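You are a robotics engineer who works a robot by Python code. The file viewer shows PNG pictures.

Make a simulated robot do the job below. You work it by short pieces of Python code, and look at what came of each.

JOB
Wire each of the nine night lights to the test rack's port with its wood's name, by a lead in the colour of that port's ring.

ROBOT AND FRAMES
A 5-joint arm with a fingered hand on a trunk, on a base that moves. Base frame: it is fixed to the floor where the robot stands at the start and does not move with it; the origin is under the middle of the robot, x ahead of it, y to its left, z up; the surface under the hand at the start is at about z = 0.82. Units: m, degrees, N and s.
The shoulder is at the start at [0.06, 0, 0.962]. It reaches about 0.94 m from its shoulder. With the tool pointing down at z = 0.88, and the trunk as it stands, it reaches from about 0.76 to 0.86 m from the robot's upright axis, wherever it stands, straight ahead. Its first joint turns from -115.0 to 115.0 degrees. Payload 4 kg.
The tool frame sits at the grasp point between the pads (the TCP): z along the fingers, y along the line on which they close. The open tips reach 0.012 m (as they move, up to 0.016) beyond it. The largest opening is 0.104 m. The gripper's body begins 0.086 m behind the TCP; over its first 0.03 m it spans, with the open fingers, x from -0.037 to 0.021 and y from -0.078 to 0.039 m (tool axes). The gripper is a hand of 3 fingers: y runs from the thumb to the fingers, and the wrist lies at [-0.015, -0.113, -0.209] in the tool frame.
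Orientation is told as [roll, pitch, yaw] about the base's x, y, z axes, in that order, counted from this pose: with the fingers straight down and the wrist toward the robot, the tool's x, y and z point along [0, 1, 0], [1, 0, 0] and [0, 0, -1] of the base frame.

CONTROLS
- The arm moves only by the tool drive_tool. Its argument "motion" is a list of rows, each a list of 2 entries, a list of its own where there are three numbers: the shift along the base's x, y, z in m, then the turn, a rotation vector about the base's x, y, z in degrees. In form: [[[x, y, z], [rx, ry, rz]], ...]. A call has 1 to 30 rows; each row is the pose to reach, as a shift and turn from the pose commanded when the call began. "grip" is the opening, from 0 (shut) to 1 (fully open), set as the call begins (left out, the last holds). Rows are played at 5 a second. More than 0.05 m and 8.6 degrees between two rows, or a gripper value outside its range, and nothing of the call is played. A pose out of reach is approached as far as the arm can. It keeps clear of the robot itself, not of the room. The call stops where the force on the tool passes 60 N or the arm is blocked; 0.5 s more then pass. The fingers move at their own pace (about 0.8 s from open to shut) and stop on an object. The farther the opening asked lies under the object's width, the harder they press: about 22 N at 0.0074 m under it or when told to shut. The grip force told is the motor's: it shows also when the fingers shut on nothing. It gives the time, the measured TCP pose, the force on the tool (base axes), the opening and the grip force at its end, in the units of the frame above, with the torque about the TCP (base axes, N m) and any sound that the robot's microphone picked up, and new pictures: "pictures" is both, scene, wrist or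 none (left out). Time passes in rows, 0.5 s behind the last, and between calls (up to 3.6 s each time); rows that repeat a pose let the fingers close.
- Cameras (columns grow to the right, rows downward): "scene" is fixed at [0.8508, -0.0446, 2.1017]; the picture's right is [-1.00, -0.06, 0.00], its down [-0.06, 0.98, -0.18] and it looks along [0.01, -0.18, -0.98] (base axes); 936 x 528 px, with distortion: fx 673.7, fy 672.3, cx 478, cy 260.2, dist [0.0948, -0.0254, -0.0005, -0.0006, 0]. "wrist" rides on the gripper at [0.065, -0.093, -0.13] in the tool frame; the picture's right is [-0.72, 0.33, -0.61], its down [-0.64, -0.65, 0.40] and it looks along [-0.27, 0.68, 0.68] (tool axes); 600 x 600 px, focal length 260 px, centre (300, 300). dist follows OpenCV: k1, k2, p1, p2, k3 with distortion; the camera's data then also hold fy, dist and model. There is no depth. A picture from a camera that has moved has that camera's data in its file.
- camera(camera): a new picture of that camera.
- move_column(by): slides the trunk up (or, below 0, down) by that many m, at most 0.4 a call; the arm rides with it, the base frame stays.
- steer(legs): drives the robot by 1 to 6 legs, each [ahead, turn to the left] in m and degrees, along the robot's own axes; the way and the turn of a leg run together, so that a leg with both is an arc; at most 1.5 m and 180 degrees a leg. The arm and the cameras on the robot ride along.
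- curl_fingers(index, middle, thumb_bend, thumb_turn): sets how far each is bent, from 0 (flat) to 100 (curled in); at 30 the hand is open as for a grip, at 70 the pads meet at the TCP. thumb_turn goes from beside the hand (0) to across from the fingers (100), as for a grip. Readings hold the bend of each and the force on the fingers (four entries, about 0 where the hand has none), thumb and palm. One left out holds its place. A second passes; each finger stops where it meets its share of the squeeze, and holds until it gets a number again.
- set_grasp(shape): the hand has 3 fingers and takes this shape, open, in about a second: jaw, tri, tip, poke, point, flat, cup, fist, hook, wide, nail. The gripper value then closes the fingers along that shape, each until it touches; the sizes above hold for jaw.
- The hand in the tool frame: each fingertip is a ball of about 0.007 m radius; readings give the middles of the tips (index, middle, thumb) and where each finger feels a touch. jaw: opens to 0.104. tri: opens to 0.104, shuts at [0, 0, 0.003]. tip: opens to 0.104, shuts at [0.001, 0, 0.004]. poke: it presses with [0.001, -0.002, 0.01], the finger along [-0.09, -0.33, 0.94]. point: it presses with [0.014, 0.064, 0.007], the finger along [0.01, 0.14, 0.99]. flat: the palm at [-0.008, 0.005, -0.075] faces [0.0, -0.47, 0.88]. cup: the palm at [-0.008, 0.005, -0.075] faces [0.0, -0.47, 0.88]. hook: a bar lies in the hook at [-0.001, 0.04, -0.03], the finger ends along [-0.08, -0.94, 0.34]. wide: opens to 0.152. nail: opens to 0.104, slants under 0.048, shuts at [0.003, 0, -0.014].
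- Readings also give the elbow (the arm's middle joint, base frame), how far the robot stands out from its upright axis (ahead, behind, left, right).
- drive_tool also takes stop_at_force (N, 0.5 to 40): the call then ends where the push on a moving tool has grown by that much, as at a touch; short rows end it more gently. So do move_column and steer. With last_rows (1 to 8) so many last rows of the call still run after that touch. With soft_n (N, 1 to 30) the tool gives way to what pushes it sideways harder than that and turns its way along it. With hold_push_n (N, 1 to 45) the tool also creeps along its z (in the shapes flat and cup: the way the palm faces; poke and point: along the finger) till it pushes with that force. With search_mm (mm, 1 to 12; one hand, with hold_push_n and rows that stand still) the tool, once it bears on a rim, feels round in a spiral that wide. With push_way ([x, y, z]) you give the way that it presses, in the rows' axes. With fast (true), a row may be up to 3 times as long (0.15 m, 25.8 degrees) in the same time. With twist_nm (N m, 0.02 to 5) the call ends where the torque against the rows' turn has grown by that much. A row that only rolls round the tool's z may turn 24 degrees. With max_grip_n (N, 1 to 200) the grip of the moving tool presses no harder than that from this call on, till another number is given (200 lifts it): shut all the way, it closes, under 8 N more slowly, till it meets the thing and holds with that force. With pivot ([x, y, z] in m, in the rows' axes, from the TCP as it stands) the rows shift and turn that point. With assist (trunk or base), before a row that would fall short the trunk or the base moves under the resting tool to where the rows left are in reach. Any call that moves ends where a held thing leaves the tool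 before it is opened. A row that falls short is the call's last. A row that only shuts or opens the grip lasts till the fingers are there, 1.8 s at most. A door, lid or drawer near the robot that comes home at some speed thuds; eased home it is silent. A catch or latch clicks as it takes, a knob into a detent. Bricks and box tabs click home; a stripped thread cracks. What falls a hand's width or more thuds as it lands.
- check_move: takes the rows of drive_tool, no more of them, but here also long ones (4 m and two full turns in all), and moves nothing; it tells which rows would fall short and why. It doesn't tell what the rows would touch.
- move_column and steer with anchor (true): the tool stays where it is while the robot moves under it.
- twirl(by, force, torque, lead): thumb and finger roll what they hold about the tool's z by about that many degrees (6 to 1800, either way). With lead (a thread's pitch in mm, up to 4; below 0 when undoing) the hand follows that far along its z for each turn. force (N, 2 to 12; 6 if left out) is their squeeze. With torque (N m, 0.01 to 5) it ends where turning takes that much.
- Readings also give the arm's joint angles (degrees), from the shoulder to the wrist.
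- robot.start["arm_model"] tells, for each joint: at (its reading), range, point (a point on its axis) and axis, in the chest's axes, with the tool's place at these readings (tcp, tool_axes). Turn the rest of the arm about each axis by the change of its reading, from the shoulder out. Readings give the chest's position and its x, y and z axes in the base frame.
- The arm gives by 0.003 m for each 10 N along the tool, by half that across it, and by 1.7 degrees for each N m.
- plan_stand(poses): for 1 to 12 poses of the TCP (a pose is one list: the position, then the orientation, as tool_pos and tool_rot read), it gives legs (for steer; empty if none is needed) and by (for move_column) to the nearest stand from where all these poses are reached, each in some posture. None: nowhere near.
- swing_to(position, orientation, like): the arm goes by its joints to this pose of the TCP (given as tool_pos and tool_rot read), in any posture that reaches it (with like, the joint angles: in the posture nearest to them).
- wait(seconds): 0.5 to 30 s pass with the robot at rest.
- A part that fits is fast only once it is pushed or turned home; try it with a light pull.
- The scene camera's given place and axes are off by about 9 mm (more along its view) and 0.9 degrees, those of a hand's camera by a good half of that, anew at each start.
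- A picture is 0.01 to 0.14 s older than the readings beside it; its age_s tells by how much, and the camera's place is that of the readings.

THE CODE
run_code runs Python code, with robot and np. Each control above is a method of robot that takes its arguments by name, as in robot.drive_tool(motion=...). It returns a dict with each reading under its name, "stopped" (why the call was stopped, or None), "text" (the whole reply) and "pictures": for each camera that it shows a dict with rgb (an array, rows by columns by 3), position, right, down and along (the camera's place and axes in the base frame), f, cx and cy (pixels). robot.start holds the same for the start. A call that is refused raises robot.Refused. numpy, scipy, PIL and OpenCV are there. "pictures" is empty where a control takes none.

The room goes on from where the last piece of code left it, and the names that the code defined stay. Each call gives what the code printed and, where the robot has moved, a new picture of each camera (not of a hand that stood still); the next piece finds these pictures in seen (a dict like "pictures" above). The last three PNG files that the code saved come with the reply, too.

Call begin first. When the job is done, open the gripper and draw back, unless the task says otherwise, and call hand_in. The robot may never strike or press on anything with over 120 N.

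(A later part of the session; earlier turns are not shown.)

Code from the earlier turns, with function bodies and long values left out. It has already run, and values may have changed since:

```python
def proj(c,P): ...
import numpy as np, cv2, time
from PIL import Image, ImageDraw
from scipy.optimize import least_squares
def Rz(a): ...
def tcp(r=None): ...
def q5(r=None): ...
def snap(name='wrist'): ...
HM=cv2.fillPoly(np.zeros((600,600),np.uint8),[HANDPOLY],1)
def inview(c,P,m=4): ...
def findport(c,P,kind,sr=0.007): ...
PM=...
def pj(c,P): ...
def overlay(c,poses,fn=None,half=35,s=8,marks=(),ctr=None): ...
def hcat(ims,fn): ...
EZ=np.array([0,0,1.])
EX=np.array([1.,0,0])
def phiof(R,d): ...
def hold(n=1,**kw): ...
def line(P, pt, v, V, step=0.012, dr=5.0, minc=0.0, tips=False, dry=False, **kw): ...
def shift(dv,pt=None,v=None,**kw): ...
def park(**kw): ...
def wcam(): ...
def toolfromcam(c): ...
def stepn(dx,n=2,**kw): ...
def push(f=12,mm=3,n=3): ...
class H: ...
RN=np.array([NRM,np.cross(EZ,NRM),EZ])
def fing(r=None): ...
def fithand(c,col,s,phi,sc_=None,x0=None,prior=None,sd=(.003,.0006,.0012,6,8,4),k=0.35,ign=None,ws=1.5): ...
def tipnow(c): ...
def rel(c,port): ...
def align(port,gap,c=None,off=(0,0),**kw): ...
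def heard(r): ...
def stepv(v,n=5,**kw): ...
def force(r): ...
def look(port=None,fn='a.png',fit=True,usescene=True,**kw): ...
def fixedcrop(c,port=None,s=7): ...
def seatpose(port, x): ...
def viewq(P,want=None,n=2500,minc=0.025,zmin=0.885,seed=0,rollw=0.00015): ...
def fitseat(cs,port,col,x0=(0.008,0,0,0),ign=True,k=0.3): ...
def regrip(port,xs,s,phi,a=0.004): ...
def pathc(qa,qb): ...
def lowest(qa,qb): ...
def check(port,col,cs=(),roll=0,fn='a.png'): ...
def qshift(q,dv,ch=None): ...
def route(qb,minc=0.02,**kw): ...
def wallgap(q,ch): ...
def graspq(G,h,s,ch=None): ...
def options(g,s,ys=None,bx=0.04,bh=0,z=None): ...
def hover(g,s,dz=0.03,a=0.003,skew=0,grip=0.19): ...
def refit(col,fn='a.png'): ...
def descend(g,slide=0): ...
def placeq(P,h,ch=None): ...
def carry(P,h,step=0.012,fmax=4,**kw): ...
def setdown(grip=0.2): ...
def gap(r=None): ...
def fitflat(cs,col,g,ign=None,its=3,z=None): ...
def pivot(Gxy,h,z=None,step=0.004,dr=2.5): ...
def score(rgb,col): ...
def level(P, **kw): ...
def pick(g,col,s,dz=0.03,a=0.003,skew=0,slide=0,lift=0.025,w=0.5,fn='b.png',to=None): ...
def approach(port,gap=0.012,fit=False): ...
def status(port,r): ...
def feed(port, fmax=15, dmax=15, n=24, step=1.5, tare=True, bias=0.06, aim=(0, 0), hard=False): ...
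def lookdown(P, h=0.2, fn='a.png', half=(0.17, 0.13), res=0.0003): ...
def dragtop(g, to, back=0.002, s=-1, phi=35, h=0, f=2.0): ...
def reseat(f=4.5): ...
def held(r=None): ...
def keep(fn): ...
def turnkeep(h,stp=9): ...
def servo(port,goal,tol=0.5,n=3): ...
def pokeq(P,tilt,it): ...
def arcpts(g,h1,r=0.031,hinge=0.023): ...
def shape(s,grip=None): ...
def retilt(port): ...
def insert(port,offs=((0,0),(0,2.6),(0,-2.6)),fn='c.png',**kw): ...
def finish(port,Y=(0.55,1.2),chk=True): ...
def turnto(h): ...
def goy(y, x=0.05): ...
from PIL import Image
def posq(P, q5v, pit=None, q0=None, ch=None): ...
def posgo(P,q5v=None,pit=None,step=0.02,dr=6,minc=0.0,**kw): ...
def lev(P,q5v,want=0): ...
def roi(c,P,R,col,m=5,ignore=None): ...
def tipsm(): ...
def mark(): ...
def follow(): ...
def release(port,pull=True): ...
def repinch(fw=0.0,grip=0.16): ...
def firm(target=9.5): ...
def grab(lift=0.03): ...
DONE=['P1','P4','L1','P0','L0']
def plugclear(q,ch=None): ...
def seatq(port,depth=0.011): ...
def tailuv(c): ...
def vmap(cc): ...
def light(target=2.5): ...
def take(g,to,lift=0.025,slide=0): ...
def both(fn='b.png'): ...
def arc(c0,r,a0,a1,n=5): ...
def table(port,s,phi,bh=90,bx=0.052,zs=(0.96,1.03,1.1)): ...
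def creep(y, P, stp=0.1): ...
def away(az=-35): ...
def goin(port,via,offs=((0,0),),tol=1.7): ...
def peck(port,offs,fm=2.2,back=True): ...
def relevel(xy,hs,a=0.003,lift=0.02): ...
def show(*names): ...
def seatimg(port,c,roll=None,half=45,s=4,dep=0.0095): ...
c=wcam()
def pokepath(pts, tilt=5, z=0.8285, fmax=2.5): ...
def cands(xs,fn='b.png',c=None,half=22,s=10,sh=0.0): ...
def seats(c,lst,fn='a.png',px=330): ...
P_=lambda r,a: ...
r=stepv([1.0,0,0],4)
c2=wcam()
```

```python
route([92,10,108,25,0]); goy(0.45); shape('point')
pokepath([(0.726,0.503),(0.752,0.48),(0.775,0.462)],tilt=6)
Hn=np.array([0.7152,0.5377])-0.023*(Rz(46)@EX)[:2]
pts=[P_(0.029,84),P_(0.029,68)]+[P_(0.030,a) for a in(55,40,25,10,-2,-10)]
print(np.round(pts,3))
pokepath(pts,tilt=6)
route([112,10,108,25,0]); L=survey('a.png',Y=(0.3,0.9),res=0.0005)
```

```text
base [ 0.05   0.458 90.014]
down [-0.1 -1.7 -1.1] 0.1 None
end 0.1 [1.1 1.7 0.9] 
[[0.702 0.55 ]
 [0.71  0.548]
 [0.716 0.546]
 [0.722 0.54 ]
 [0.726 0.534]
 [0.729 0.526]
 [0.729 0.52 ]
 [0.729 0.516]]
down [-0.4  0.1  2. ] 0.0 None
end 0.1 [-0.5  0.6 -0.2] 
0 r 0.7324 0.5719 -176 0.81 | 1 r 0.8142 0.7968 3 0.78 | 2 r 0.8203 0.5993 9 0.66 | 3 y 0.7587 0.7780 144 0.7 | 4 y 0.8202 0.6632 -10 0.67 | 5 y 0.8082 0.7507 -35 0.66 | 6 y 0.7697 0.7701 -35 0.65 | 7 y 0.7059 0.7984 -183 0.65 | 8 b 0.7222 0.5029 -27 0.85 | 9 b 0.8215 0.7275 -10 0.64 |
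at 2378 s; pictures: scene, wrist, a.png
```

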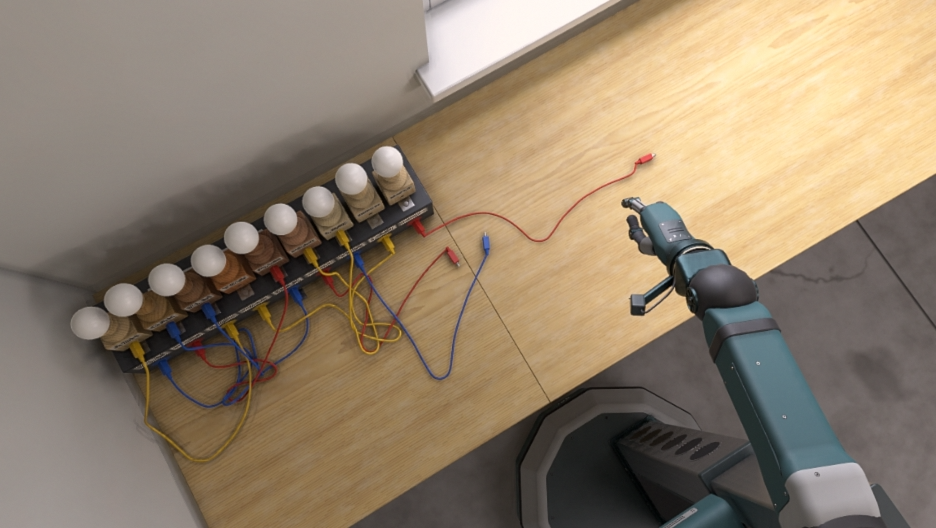

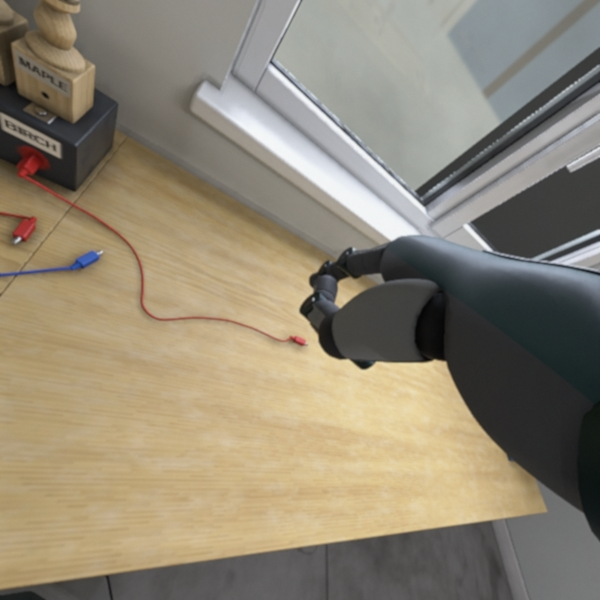

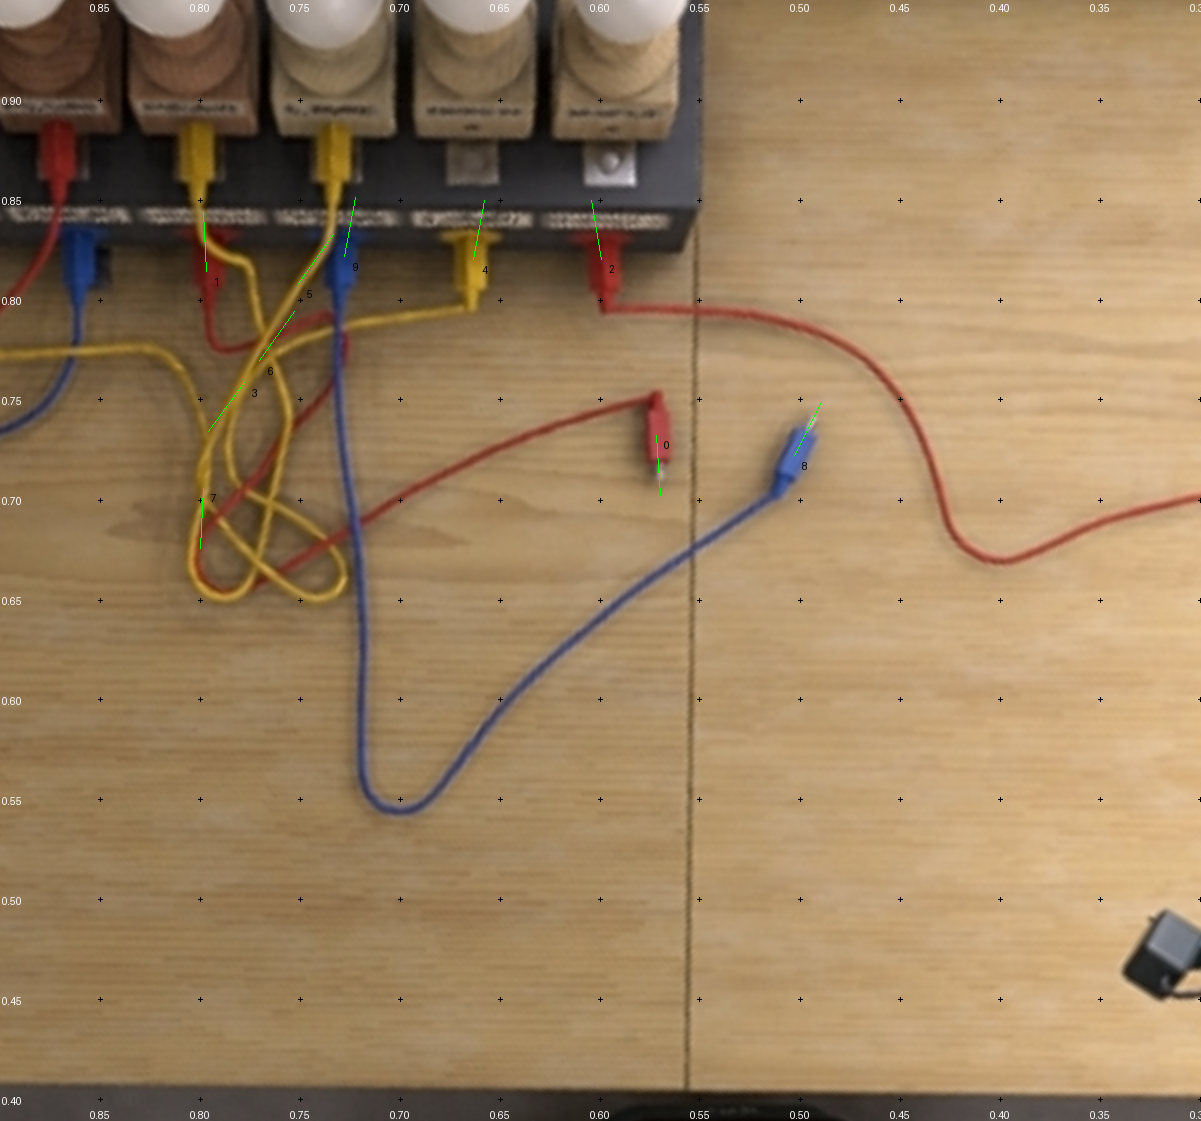

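```python
shape('tip',0.17)
g=np.array([0.7222,0.5029,-27.]); options(g,-1,ys=[0.18,0.22,0.26],bx=0.05,bh=90,z=1.1)
route([90,10,108,25,-60]); goy(0.22)
hover(g,-1,a=0.003,skew=0,grip=0.17); g2=refit('b')
```

```text
0.18 (array([ 67.,  57.,  84., -13., -54.]), np.float64(39.2), (0.0114, 'bench', 10))
0.22 (array([ 70.,  55.,  90., -21., -58.]), np.float64(44.2), (0.0104, 'bench', 10))
0.26 (array([ 73.,  55.,  96., -30., -63.]), np.float64(50.3), (0.009, 'bench', 10))
base [ 0.05   0.22  89.824]
hover [ 69.  51.  92. -18. -58.] phi 43.8
refit [  0.7242   0.5013 -24.2431] d [ 2.  -1.6  2.8] 0.147 0
at 2390 s; pictures: scene, wrist, a.png
```

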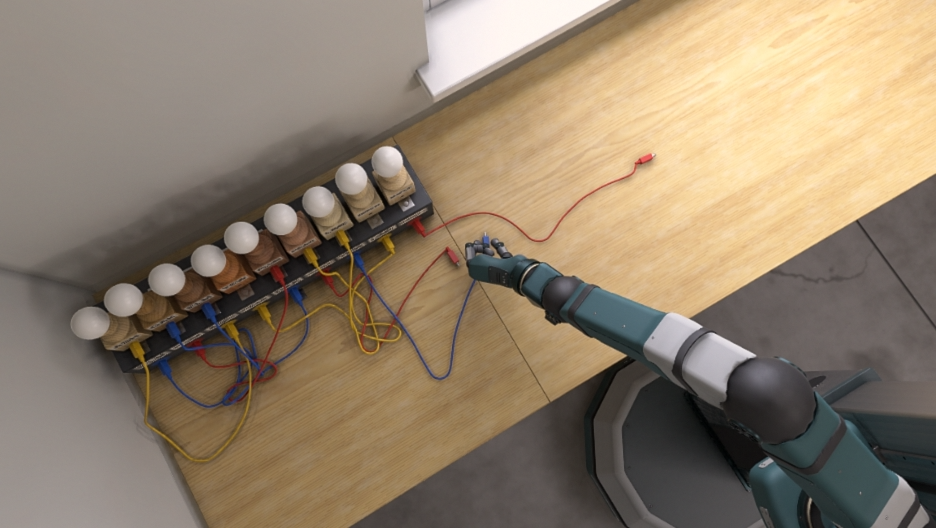

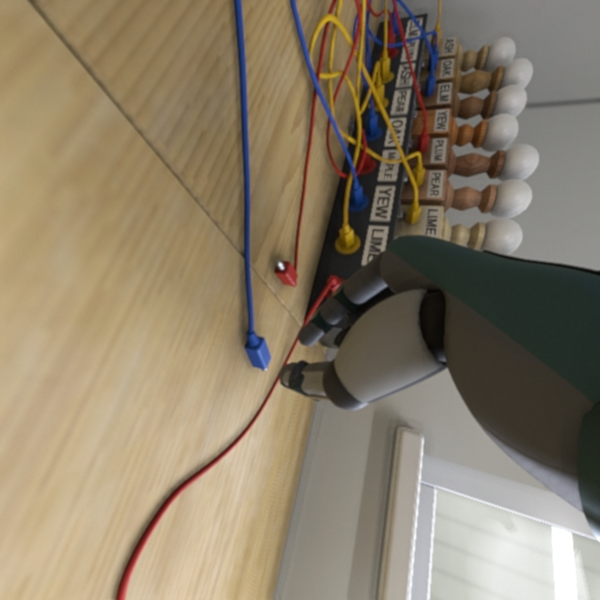

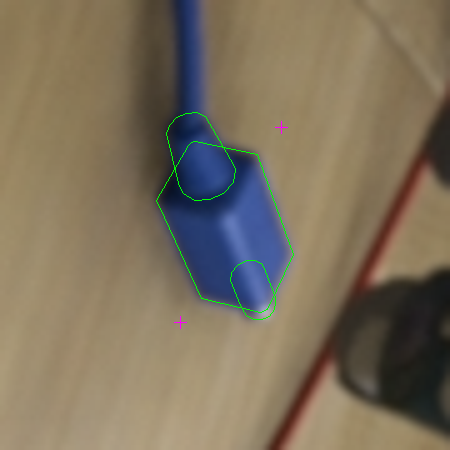

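```python
g=np.array([0.7238,0.5016,-25.]); H.col='b'; H.skew=-2
ok=take(g,[((0.7212,0.5028),-27)],lift=0.025); print(ok,H.phi,H.x)
cands([H.x],fn='a.png',sh=-0.012)
```

```text
down k 6 err along,left,up [-0.6 -0.2 -0.1] [1.6, 0.1, 0.1, 0.1, 0.9, 0.1]
  w 0.0036 g 3.4 ff 7.1 4.5 tips [-0.0005, 0.0116, 0.0054] [-0.0001, -0.0111, 0.0021] touch [[0.0007, 0.0101, 0.0072], None, [0.0005, -0.004, 0.0043]] F [0.1 0.9 3.1]
pivot phi 44.1 [0.7227 0.5024 0.8283]
  w 0.0033 g 2.4 ff 7.2 4.8 tips [0.0012, 0.0112, 0.006] [0.0001, -0.0117, 0.004] touch [[0.0009, 0.0087, 0.0068], None, [-0.0001, -0.0063, 0.0043]] F [-0.9  0.4  2.5]
  w 0.0027 g 7.2 ff 8.7 8.8 tips [0.0004, 0.0115, 0.0056] [-0.0002, -0.0099, 0.0022] touch [[0.0005, 0.007, 0.005], None, [-0.0001, -0.0049, 0.0045]] F [-1.4  1.5 -0.2]
nominal a,l,u [ 3.6  0.  -1.6] r,p,y [0. 0. 0.] | fit a,l,u [ 0.6  1.1 -1.4] r,p,y [-2.8  1.2  7.8] 0.114
True 44.100000000000016 [ 0.0036  0.     -0.0016  0.      0.      0.    ]
at 2402 s; pictures: scene, wrist, b.png, a.png
```

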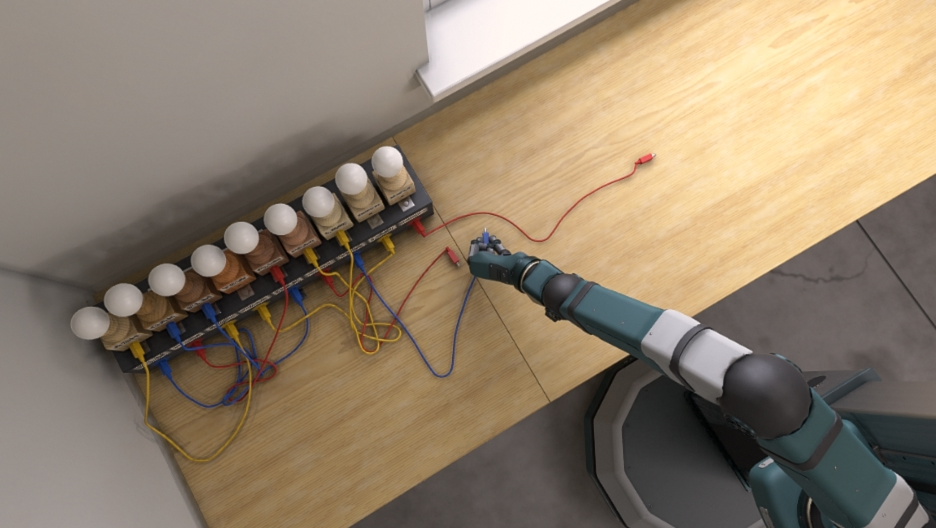

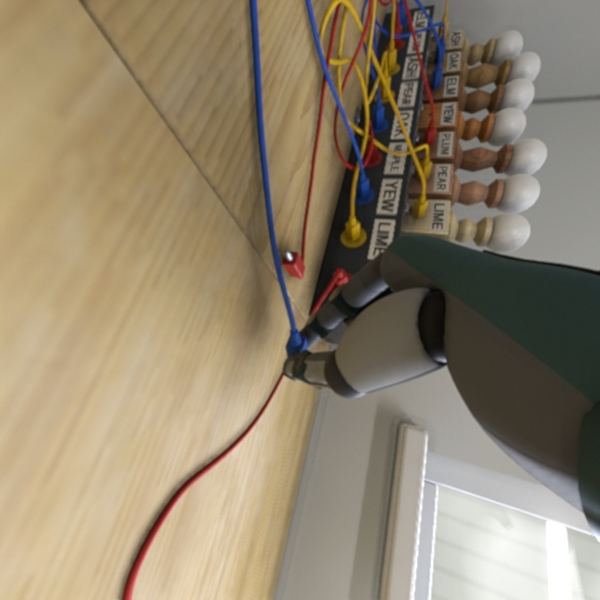

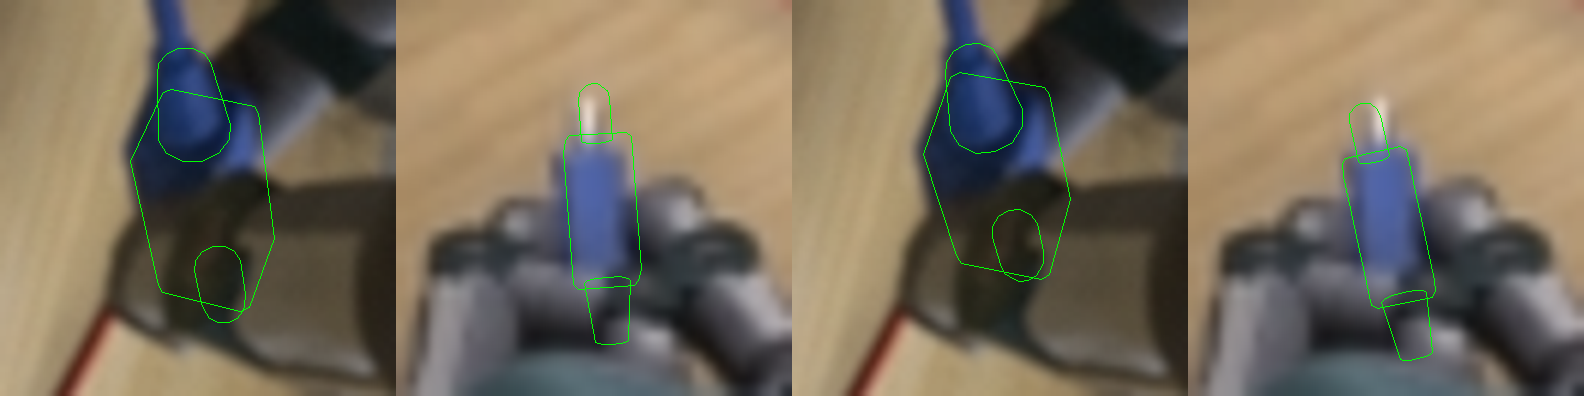

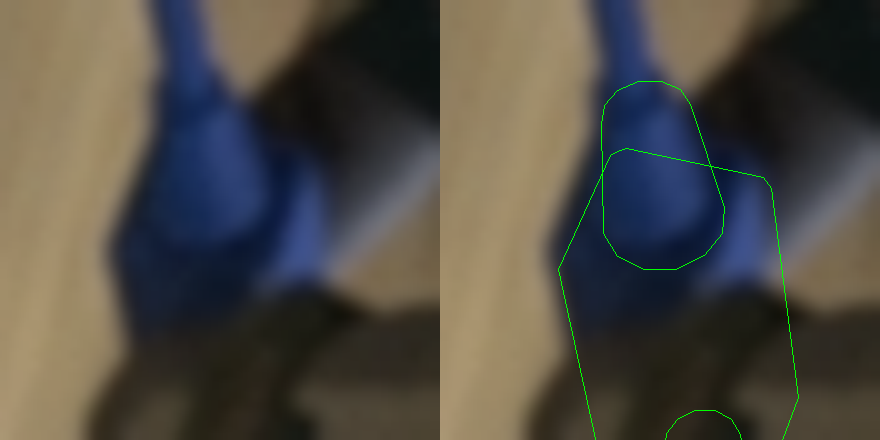

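```python
H.x=np.array([.0015,.0007,-.0018,0,0,1.5]); H.xp=H.x.copy(); H.x0=H.x.copy(); print(tailuv(wcam()))
posgo([0.69,0.53,0.92],step=0.01)
posgo([0.64,0.58,1.0],step=0.012)
creep(0.46,[0.61,0.64,1.04],stp=0.12)
creep(0.70,[0.60,0.76,1.05],stp=0.12)
print(tailuv(wcam()))
posgo([0.61,0.86,1.03],step=0.01)
posgo([0.66,0.93,0.99],step=0.01)
print(tailuv(wcam())); fing()
L=survey('a.png',Y=(0.45,1.15),res=0.0006)
```

```text
[296.8224 340.1595]
at [0.69  0.529 0.917] heading -23 pitch 0 roll -0 F [ 0.3 -0.2 -0.3] True
at [0.64  0.579 1.001] heading -17 pitch 0 roll -0 F [-0.1 -0.1  0. ] True
at [0.612 0.579 1.04 ] heading -16 pitch 0 roll -0 F [ 0.1 -0.4  0.2] True
at [0.609 0.584 1.041] heading -26 pitch -0 roll -0 F [-0.8  0.1  0. ] True
base [ 0.052  0.46  89.779] True
at [0.597 0.698 1.05 ] heading -25 pitch 0 roll -0 F [-0.3 -0.1 -0.7] True
at [0.597 0.699 1.049] heading -37 pitch -0 roll 0 F [-0.  -0.6 -0.6] True
base [ 0.052  0.699 89.841] True
[296.0271 340.9052]
at [0.609 0.858 1.03 ] heading -33 pitch 0 roll 0 F [-0.3 -0.1 -0.1] True
at [0.658 0.931 0.989] heading -28 pitch -0 roll 0 F [0.2 0.7 0.3] True
[295.882  338.0061]
  w 0.0008 g 7.3 ff 8.6 8.5 tips [0.0004, 0.0115, 0.0056] [0.0001, -0.0116, 0.0035] touch [[0.0002, 0.0068, 0.005], None, [-0.0002, -0.0045, 0.0043]] F [0.2 0.7 0.3]
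0 r 0.7326 0.5719 -176 0.82 | 1 r 0.8132 0.7967 3 0.78 | 2 r 0.8096 1.0562 8 0.69 | 3 r 0.8203 0.5993 9 0.66 | 4 y 0.8191 0.9257 -1 0.73 | 5 y 0.7587 0.7783 144 0.7 | 6 y 0.8202 0.6632 -11 0.68 | 7 y 0.7064 0.7992 -184 0.66 | 8 y 0.8231 0.9903 1 0.65 | 9 y 0.7695 0.7702 -37 0.63 | 10 y 0.8100 0.7495 -36 0.63 | 11 b 0.6832 0.9650 -28 0.9 | 12 b 0.8215 0.7275 -10 0.64 |
at 2423 s; pictures: scene, wrist, a.png
```

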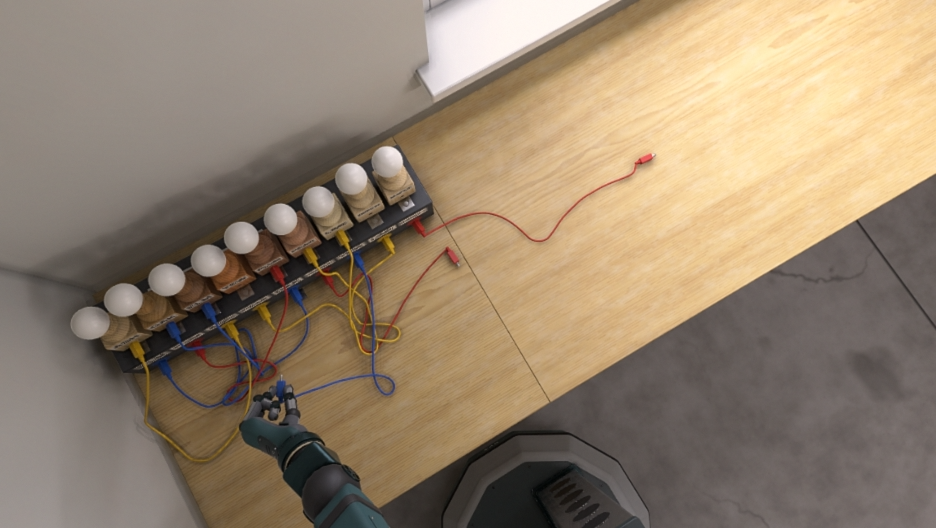

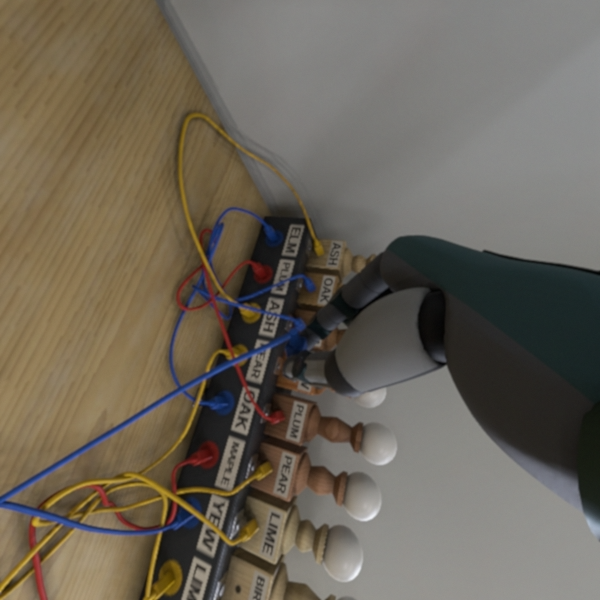

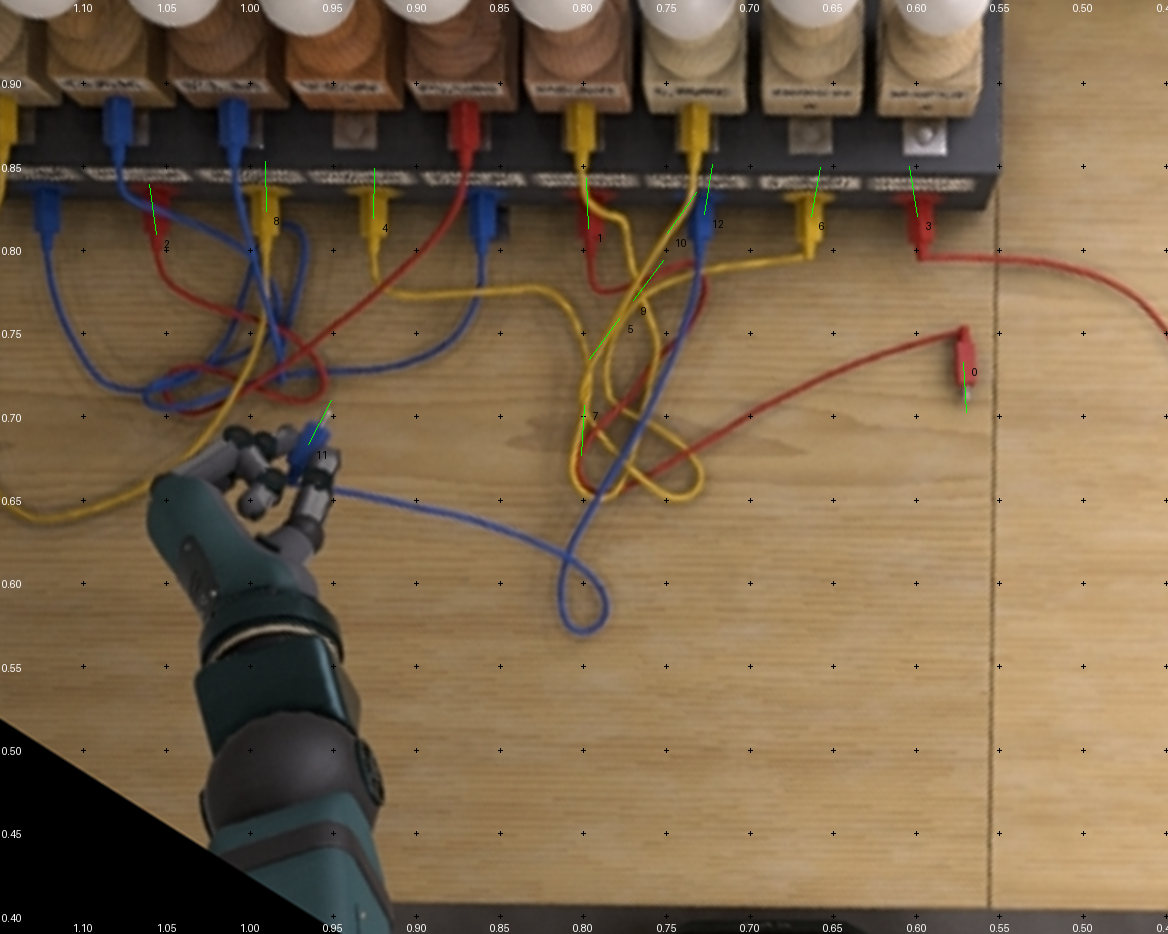

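```python
for P in([0.72,0.94,0.99],[0.775,0.95,0.995],[0.79,0.965,1.0]):
    r=posgo(P,step=0.008,stop_at_force=3)
    if r['stopped']: break
carry([0.77,0.925,0.955],-15,step=0.008)
carry([0.785,0.921,0.94],-1,step=0.008)
both(); print(tailuv(wcam())); seatq('L3')
cands([H.x,H.xh],fn='a.png',sh=-0.012)
```

```text
at [0.719 0.939 0.991] heading -29 pitch 0 roll 0 F [-0.4 -0.4  0.2] True
at [0.774 0.948 0.993] heading -29 pitch 0 roll 0 F [ 0.6  0.1 -0.4] True
at [0.788 0.964 1.002] heading -28 pitch -0 roll -0 F [ 0.6 -0.2 -0.1] True
carried F [-1.1  0.   0.4] w 0.0018 
carried F [-0.2  0.5 -0.6] w 0.0018 
nominal a,l,u [ 1.5  0.7 -1.8] r,p,y [0.  0.  1.5] | fit a,l,u [ 3.6  2.6 -4.6] r,p,y [1.5 7.3 5.2] 0.237
[295.7731 340.1263]
seat q [  76.   68.   40.   36. -101.] True (0.0078, 'rack2', 10) (0.0092, 'L2', 9)
at 2433 s; pictures: scene, wrist, b.png, a.png
```

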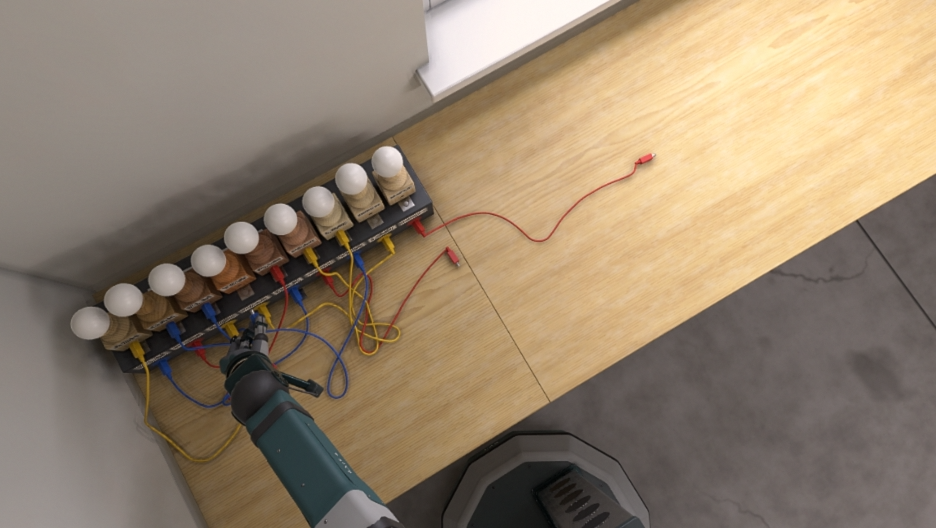

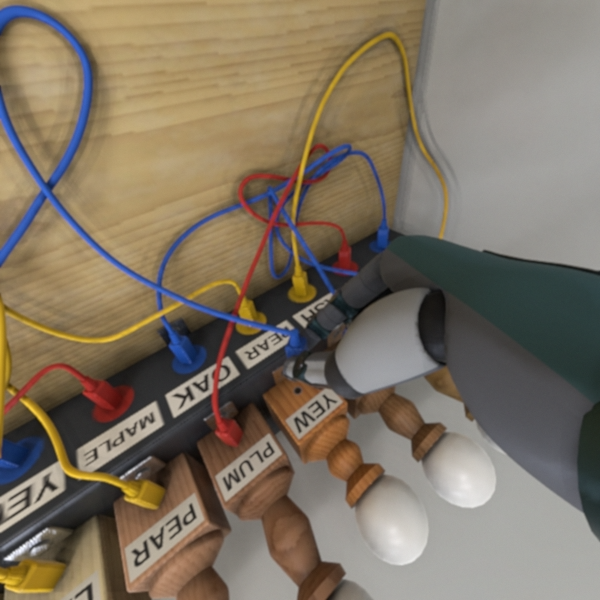

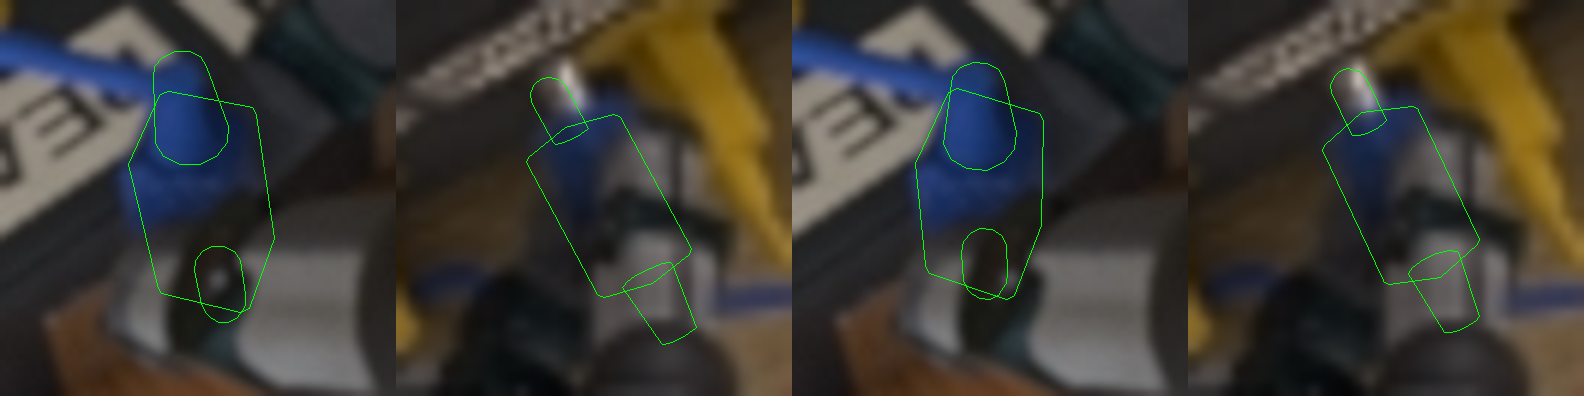

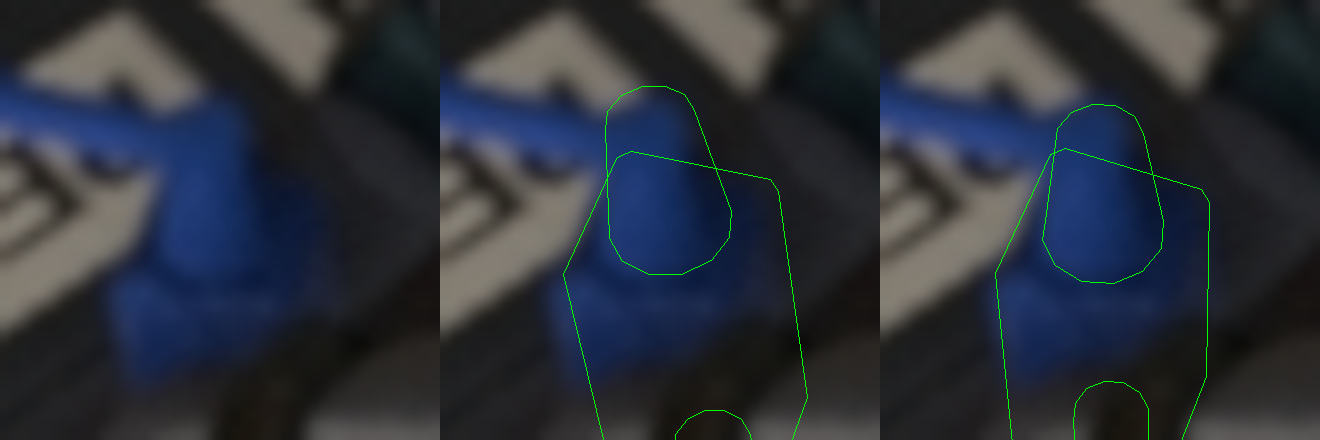

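```python
show('fixcam','wcam','findport','pnp','tipnow','toolfromcam','camW')
c=wcam(); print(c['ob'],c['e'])
print(toolfromcam(c)[0]-tcp()[0])
```

```text
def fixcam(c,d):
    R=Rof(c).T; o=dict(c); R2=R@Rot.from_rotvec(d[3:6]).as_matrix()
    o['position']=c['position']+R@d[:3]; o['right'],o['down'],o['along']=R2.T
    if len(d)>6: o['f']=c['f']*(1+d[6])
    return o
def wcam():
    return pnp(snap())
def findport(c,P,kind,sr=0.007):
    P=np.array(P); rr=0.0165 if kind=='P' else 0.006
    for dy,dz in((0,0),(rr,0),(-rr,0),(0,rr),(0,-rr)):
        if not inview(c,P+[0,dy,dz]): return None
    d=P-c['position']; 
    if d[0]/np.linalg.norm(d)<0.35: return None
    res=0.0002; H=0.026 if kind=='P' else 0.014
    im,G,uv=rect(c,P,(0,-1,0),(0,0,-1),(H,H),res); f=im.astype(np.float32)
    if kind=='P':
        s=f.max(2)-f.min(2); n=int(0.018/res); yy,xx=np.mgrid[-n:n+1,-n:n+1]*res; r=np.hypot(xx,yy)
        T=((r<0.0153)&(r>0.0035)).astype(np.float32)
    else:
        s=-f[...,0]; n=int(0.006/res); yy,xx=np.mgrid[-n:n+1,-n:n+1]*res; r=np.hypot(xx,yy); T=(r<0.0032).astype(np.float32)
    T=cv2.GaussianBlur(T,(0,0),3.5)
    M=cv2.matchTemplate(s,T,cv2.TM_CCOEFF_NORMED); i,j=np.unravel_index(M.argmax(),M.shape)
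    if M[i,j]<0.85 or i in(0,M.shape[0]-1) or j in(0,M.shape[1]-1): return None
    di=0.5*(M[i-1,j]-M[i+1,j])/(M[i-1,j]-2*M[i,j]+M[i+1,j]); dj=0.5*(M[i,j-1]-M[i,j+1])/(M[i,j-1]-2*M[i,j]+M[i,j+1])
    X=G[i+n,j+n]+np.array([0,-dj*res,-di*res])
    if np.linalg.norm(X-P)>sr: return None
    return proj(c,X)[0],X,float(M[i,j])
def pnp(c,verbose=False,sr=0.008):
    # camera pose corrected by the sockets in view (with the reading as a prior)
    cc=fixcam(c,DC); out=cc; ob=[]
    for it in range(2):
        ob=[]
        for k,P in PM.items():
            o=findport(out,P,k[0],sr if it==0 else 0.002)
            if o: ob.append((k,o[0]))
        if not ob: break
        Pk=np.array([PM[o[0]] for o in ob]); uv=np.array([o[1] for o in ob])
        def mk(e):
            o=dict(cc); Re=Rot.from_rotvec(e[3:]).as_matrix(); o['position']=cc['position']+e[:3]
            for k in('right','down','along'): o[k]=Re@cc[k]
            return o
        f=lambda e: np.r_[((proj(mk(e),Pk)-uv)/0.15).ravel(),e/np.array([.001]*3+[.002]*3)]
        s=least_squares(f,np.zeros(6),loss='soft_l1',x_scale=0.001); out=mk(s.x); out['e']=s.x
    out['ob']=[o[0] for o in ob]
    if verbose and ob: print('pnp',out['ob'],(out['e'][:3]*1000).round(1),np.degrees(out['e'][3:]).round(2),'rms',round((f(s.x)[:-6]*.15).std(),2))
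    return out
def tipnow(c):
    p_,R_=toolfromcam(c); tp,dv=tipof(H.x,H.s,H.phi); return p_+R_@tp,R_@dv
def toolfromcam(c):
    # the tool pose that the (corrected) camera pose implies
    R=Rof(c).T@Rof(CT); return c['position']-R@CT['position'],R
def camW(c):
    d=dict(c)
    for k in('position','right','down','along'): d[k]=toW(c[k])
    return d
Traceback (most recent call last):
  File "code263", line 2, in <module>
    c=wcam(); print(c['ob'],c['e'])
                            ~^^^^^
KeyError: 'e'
at 2433 s; pictures: none, as the robot has not moved
```

```python
def ringov(c,k,half=24,s=8):
    u,v=pj(c,PM[k])[0]; x0,y0=int(u-half),int(v-half)
    im=Image.fromarray(c['rgb']).crop((x0,y0,x0+2*half,y0+2*half)).resize((2*half*s,)*2,Image.BICUBIC); dr=ImageDraw.Draw(im)
    a=np.linspace(0,2*np.pi,40); r=0.0153 if k[0]=='P' else 0.0032
    uv=pj(c,PM[k]+r*(np.outer(np.cos(a),RN[1])+np.outer(np.sin(a),EZ)))
    dr.line([tuple(x) for x in (uv-[x0,y0]+0.5)*s],fill=(0,255,0)); dr.text((3,3),k,fill=(255,255,255)); return im
hcat([ringov(c,k) for k in('L3','P5','P4','P2')],'a.png')
show('inview'); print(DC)
```

```text
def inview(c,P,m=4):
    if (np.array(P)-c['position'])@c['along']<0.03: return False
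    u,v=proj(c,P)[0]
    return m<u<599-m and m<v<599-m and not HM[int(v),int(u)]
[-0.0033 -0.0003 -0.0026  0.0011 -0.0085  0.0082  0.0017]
at 2433 s; pictures: a.png
```

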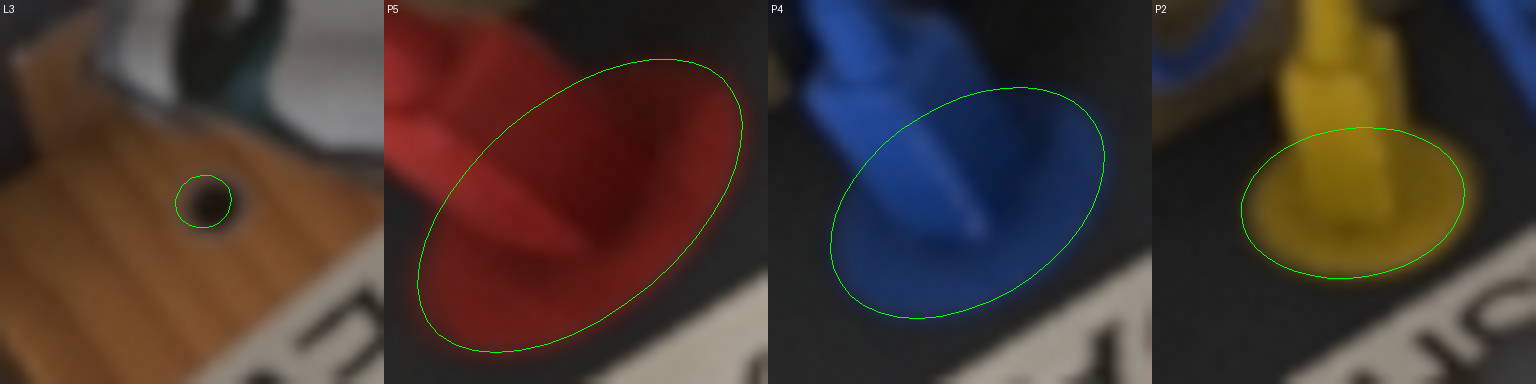

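```python
code_='''
def findring(c,P,sr=0.007):
    P=np.array(P); d=P-c['position']
    if d[0]/np.linalg.norm(d)<0.35 or not inview(c,P): return None
    f=c['rgb'].astype(np.float32); S=f.max(2)-f.min(2); th=np.linspace(0,2*np.pi,48,endpoint=False); rr=np.linspace(0.0105,0.0205,41); C=P.copy()
    for it in range(3):
        X=C+rr[None,:,None]*(np.cos(th)[:,None,None]*RN[1]+np.sin(th)[:,None,None]*EZ); uv=proj(c,X.reshape(-1,3)).astype(np.float32).reshape(48,41,2)
        v=cv2.remap(S,uv[...,0],uv[...,1],cv2.INTER_LINEAR); m=cv2.remap(HM.astype(np.float32),uv[...,0],uv[...,1],cv2.INTER_NEAREST,borderValue=1).max(1)>0
        I=v[:,4:10].mean(1); O=v[:,-6:].mean(1); k=(~m)&(I>22)&(O<0.22*I+3)&(O<14)&(v[:,-12:].max(1)<0.6*I)
        if k.sum()<22: return None
        e=np.array([rr[9]+0.00025*(0.5+np.clip((v[i,10:-3]-O[i])/(I[i]-O[i]),0,1).sum()) for i in np.where(k)[0]])
        A=np.c_[np.cos(th[k]),np.sin(th[k])]
        s=least_squares(lambda y: np.r_[(A@y[:2]+y[2]-e*1000)/0.2,(y[2]-15.3)/0.15],[0,0,15.3],loss='soft_l1'); C=C+(s.x[0]*RN[1]+s.x[1]*EZ)/1000
    if np.linalg.norm(C-P)>sr or np.abs(s.fun).mean()>2.0: return None
    return proj(c,C)[0],C,float(k.sum())
findport0=findport if 'findport0' not in globals() else findport0
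def findport(c,P,kind,sr=0.007):
    if kind=='P': return findring(c,P,min(sr,0.004))
    return findport0(c,P,kind,sr)
'''
open('/workdir/lib36.py','w').write(code_); exec(code_)
c=pnp(snap(),verbose=True)
for k in PM:
    o=findport(c,PM[k],k[0],0.004)
    if o: print(k,(RN@(o[1]-PM[k])*1000).round(2),o[2])
print((toolfromcam(c)[0]-tcp()[0])*1000)
hcat([ringov(c,k) for k in('L3','P5','P4','P2')],'a.png')
both()
```

```text
pnp ['P2', 'P3', 'P4', 'P5', 'P6'] [ 1.3 -0.8 -1.7] [-0.02  0.    0.1 ] rms 0.1
P2 [ 0.   -0.   -0.07] 27.0
P3 [0.   0.04 0.15] 25.0
P4 [ 0.   -0.06  0.03] 40.0
P5 [ 0.    0.13 -0.1 ] 41.0
P6 [ 0.   -0.05 -0.01] 22.0
[-0.247   0.4362  1.4068]
nominal a,l,u [ 1.5  0.7 -1.8] r,p,y [0.  0.  1.5] | fit a,l,u [ 3.   2.4 -4.3] r,p,y [2.1 7.3 5.8] 0.235
at 2433 s; pictures: a.png, b.png
```

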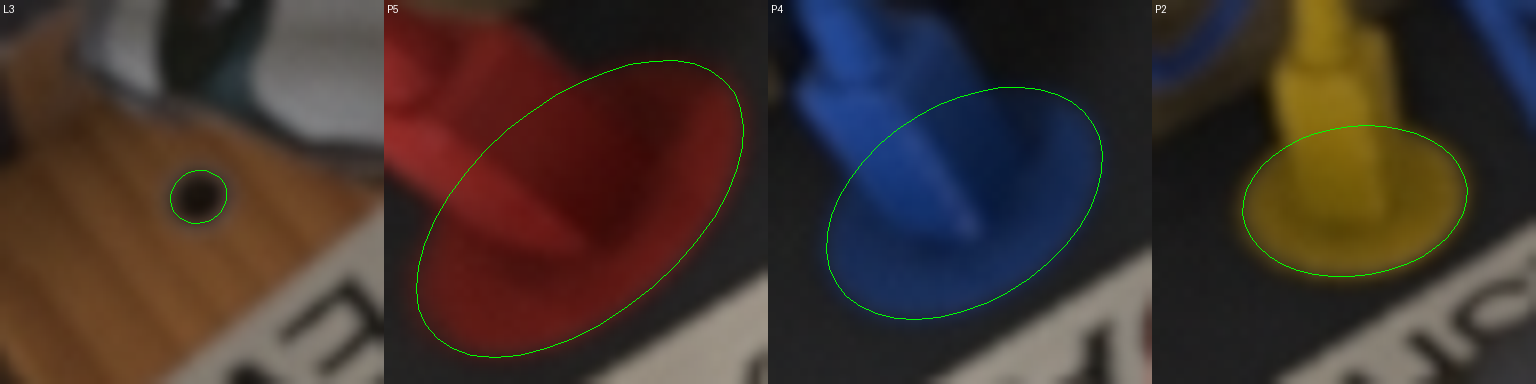

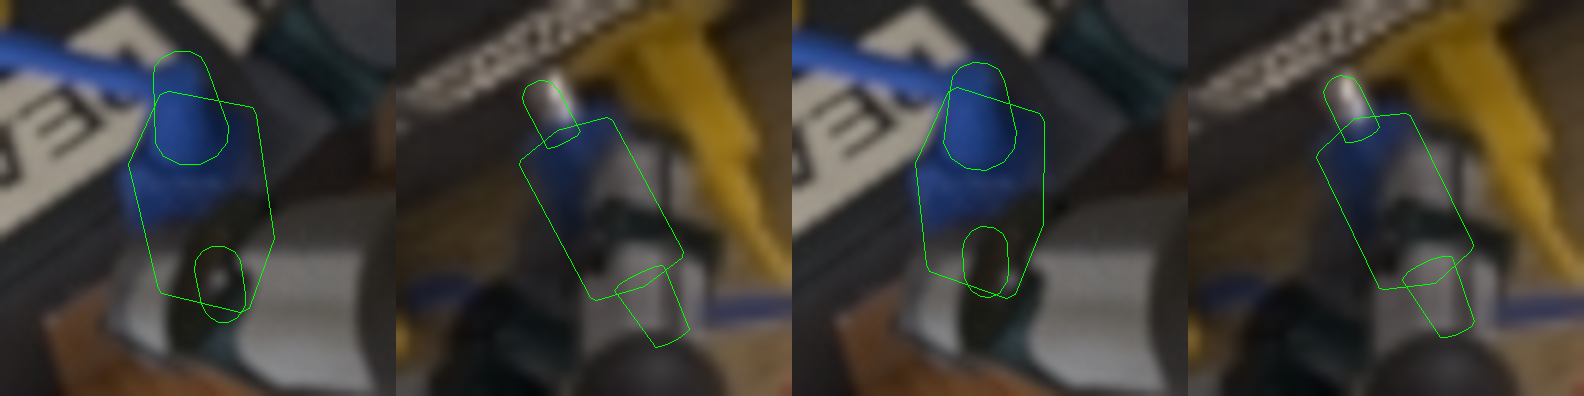

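```python
cA=wcam(); sA=scene()
carry([0.72,0.91,0.93],-30,step=0.008); hold(2); fing()
cB=wcam(); sB=scene(); both()
cands([H.x,H.xh],fn='a.png',sh=-0.012)
```

```text
carried F [-0.4 -0.1 -1.1] w 0.0022 
  w 0.0022 g 7.1 ff 8.9 8.9 tips [0.0004, 0.0115, 0.0056] [0.0004, -0.0107, 0.0033] touch [[0.0005, 0.0067, 0.0046], None, [0.0002, -0.0046, 0.0041]] F [ 0.4  0.  -0.2]
nominal a,l,u [ 1.5  0.7 -1.8] r,p,y [0.  0.  1.5] | fit a,l,u [ 0.9  2.5 -4. ] r,p,y [10.5  6.9  8.6] 0.194
at 2436 s; pictures: scene, wrist, b.png, a.png
```

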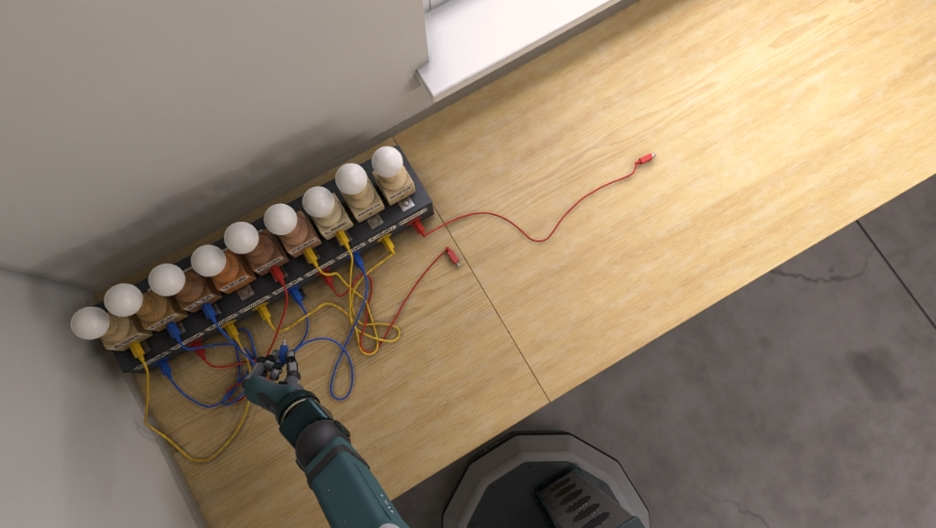

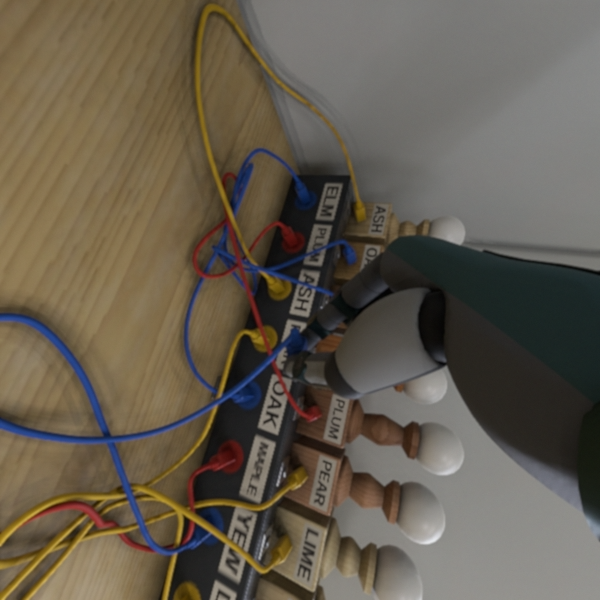

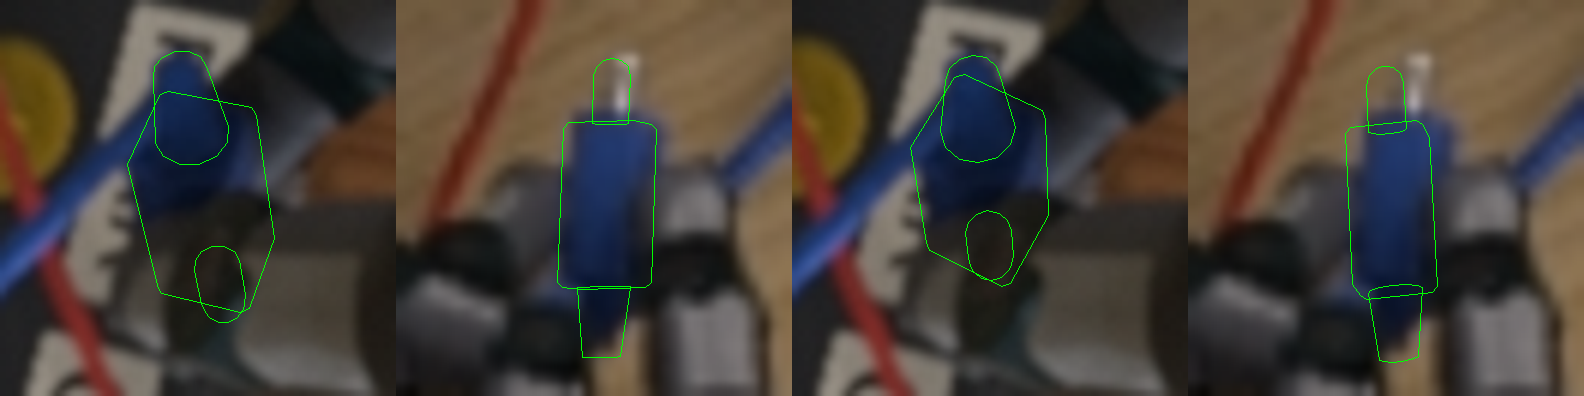

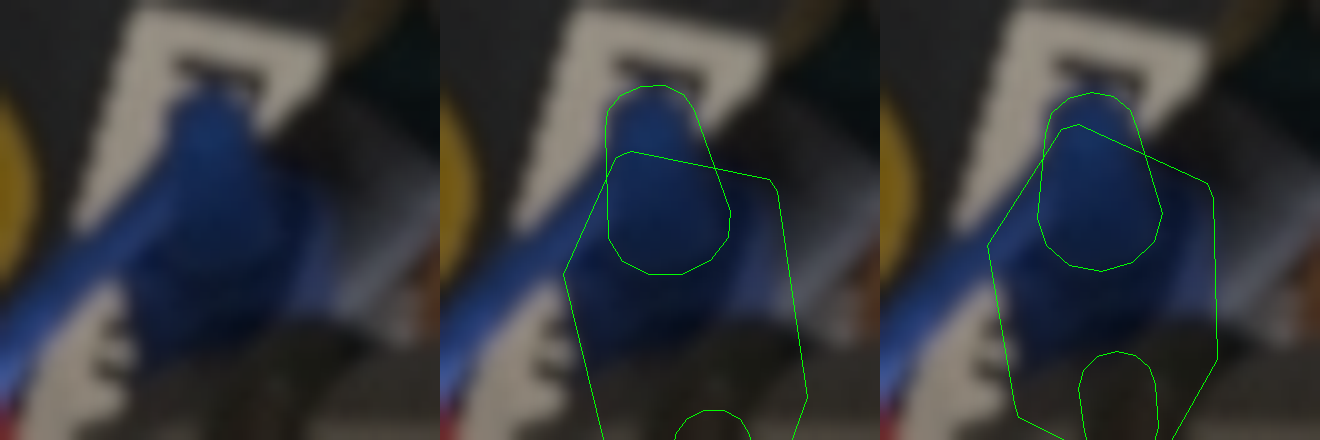

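```python
def multi(x,prs,fn='b.png'):
    ims=[]
    for c,s_ in prs:
        p_,R_=toolfromcam(c); P1_,R1_=inhand(x,H.s,H.phi); o=[(p_+R_@P1_,R_@R1_)]
        ims+=[overlay(c,o,half=20,s=10,ctr=o[0][0]-0.012*o[0][1][:,0]),overlay(s_,o,half=17,s=12)]
    hcat(ims,fn)
x=np.array([.0027,0,-.0022,0,1.5,-1.2]); multi(x,[(cA,sA),(cB,sB)])
```

```text
at 2436 s; pictures: b.png
```

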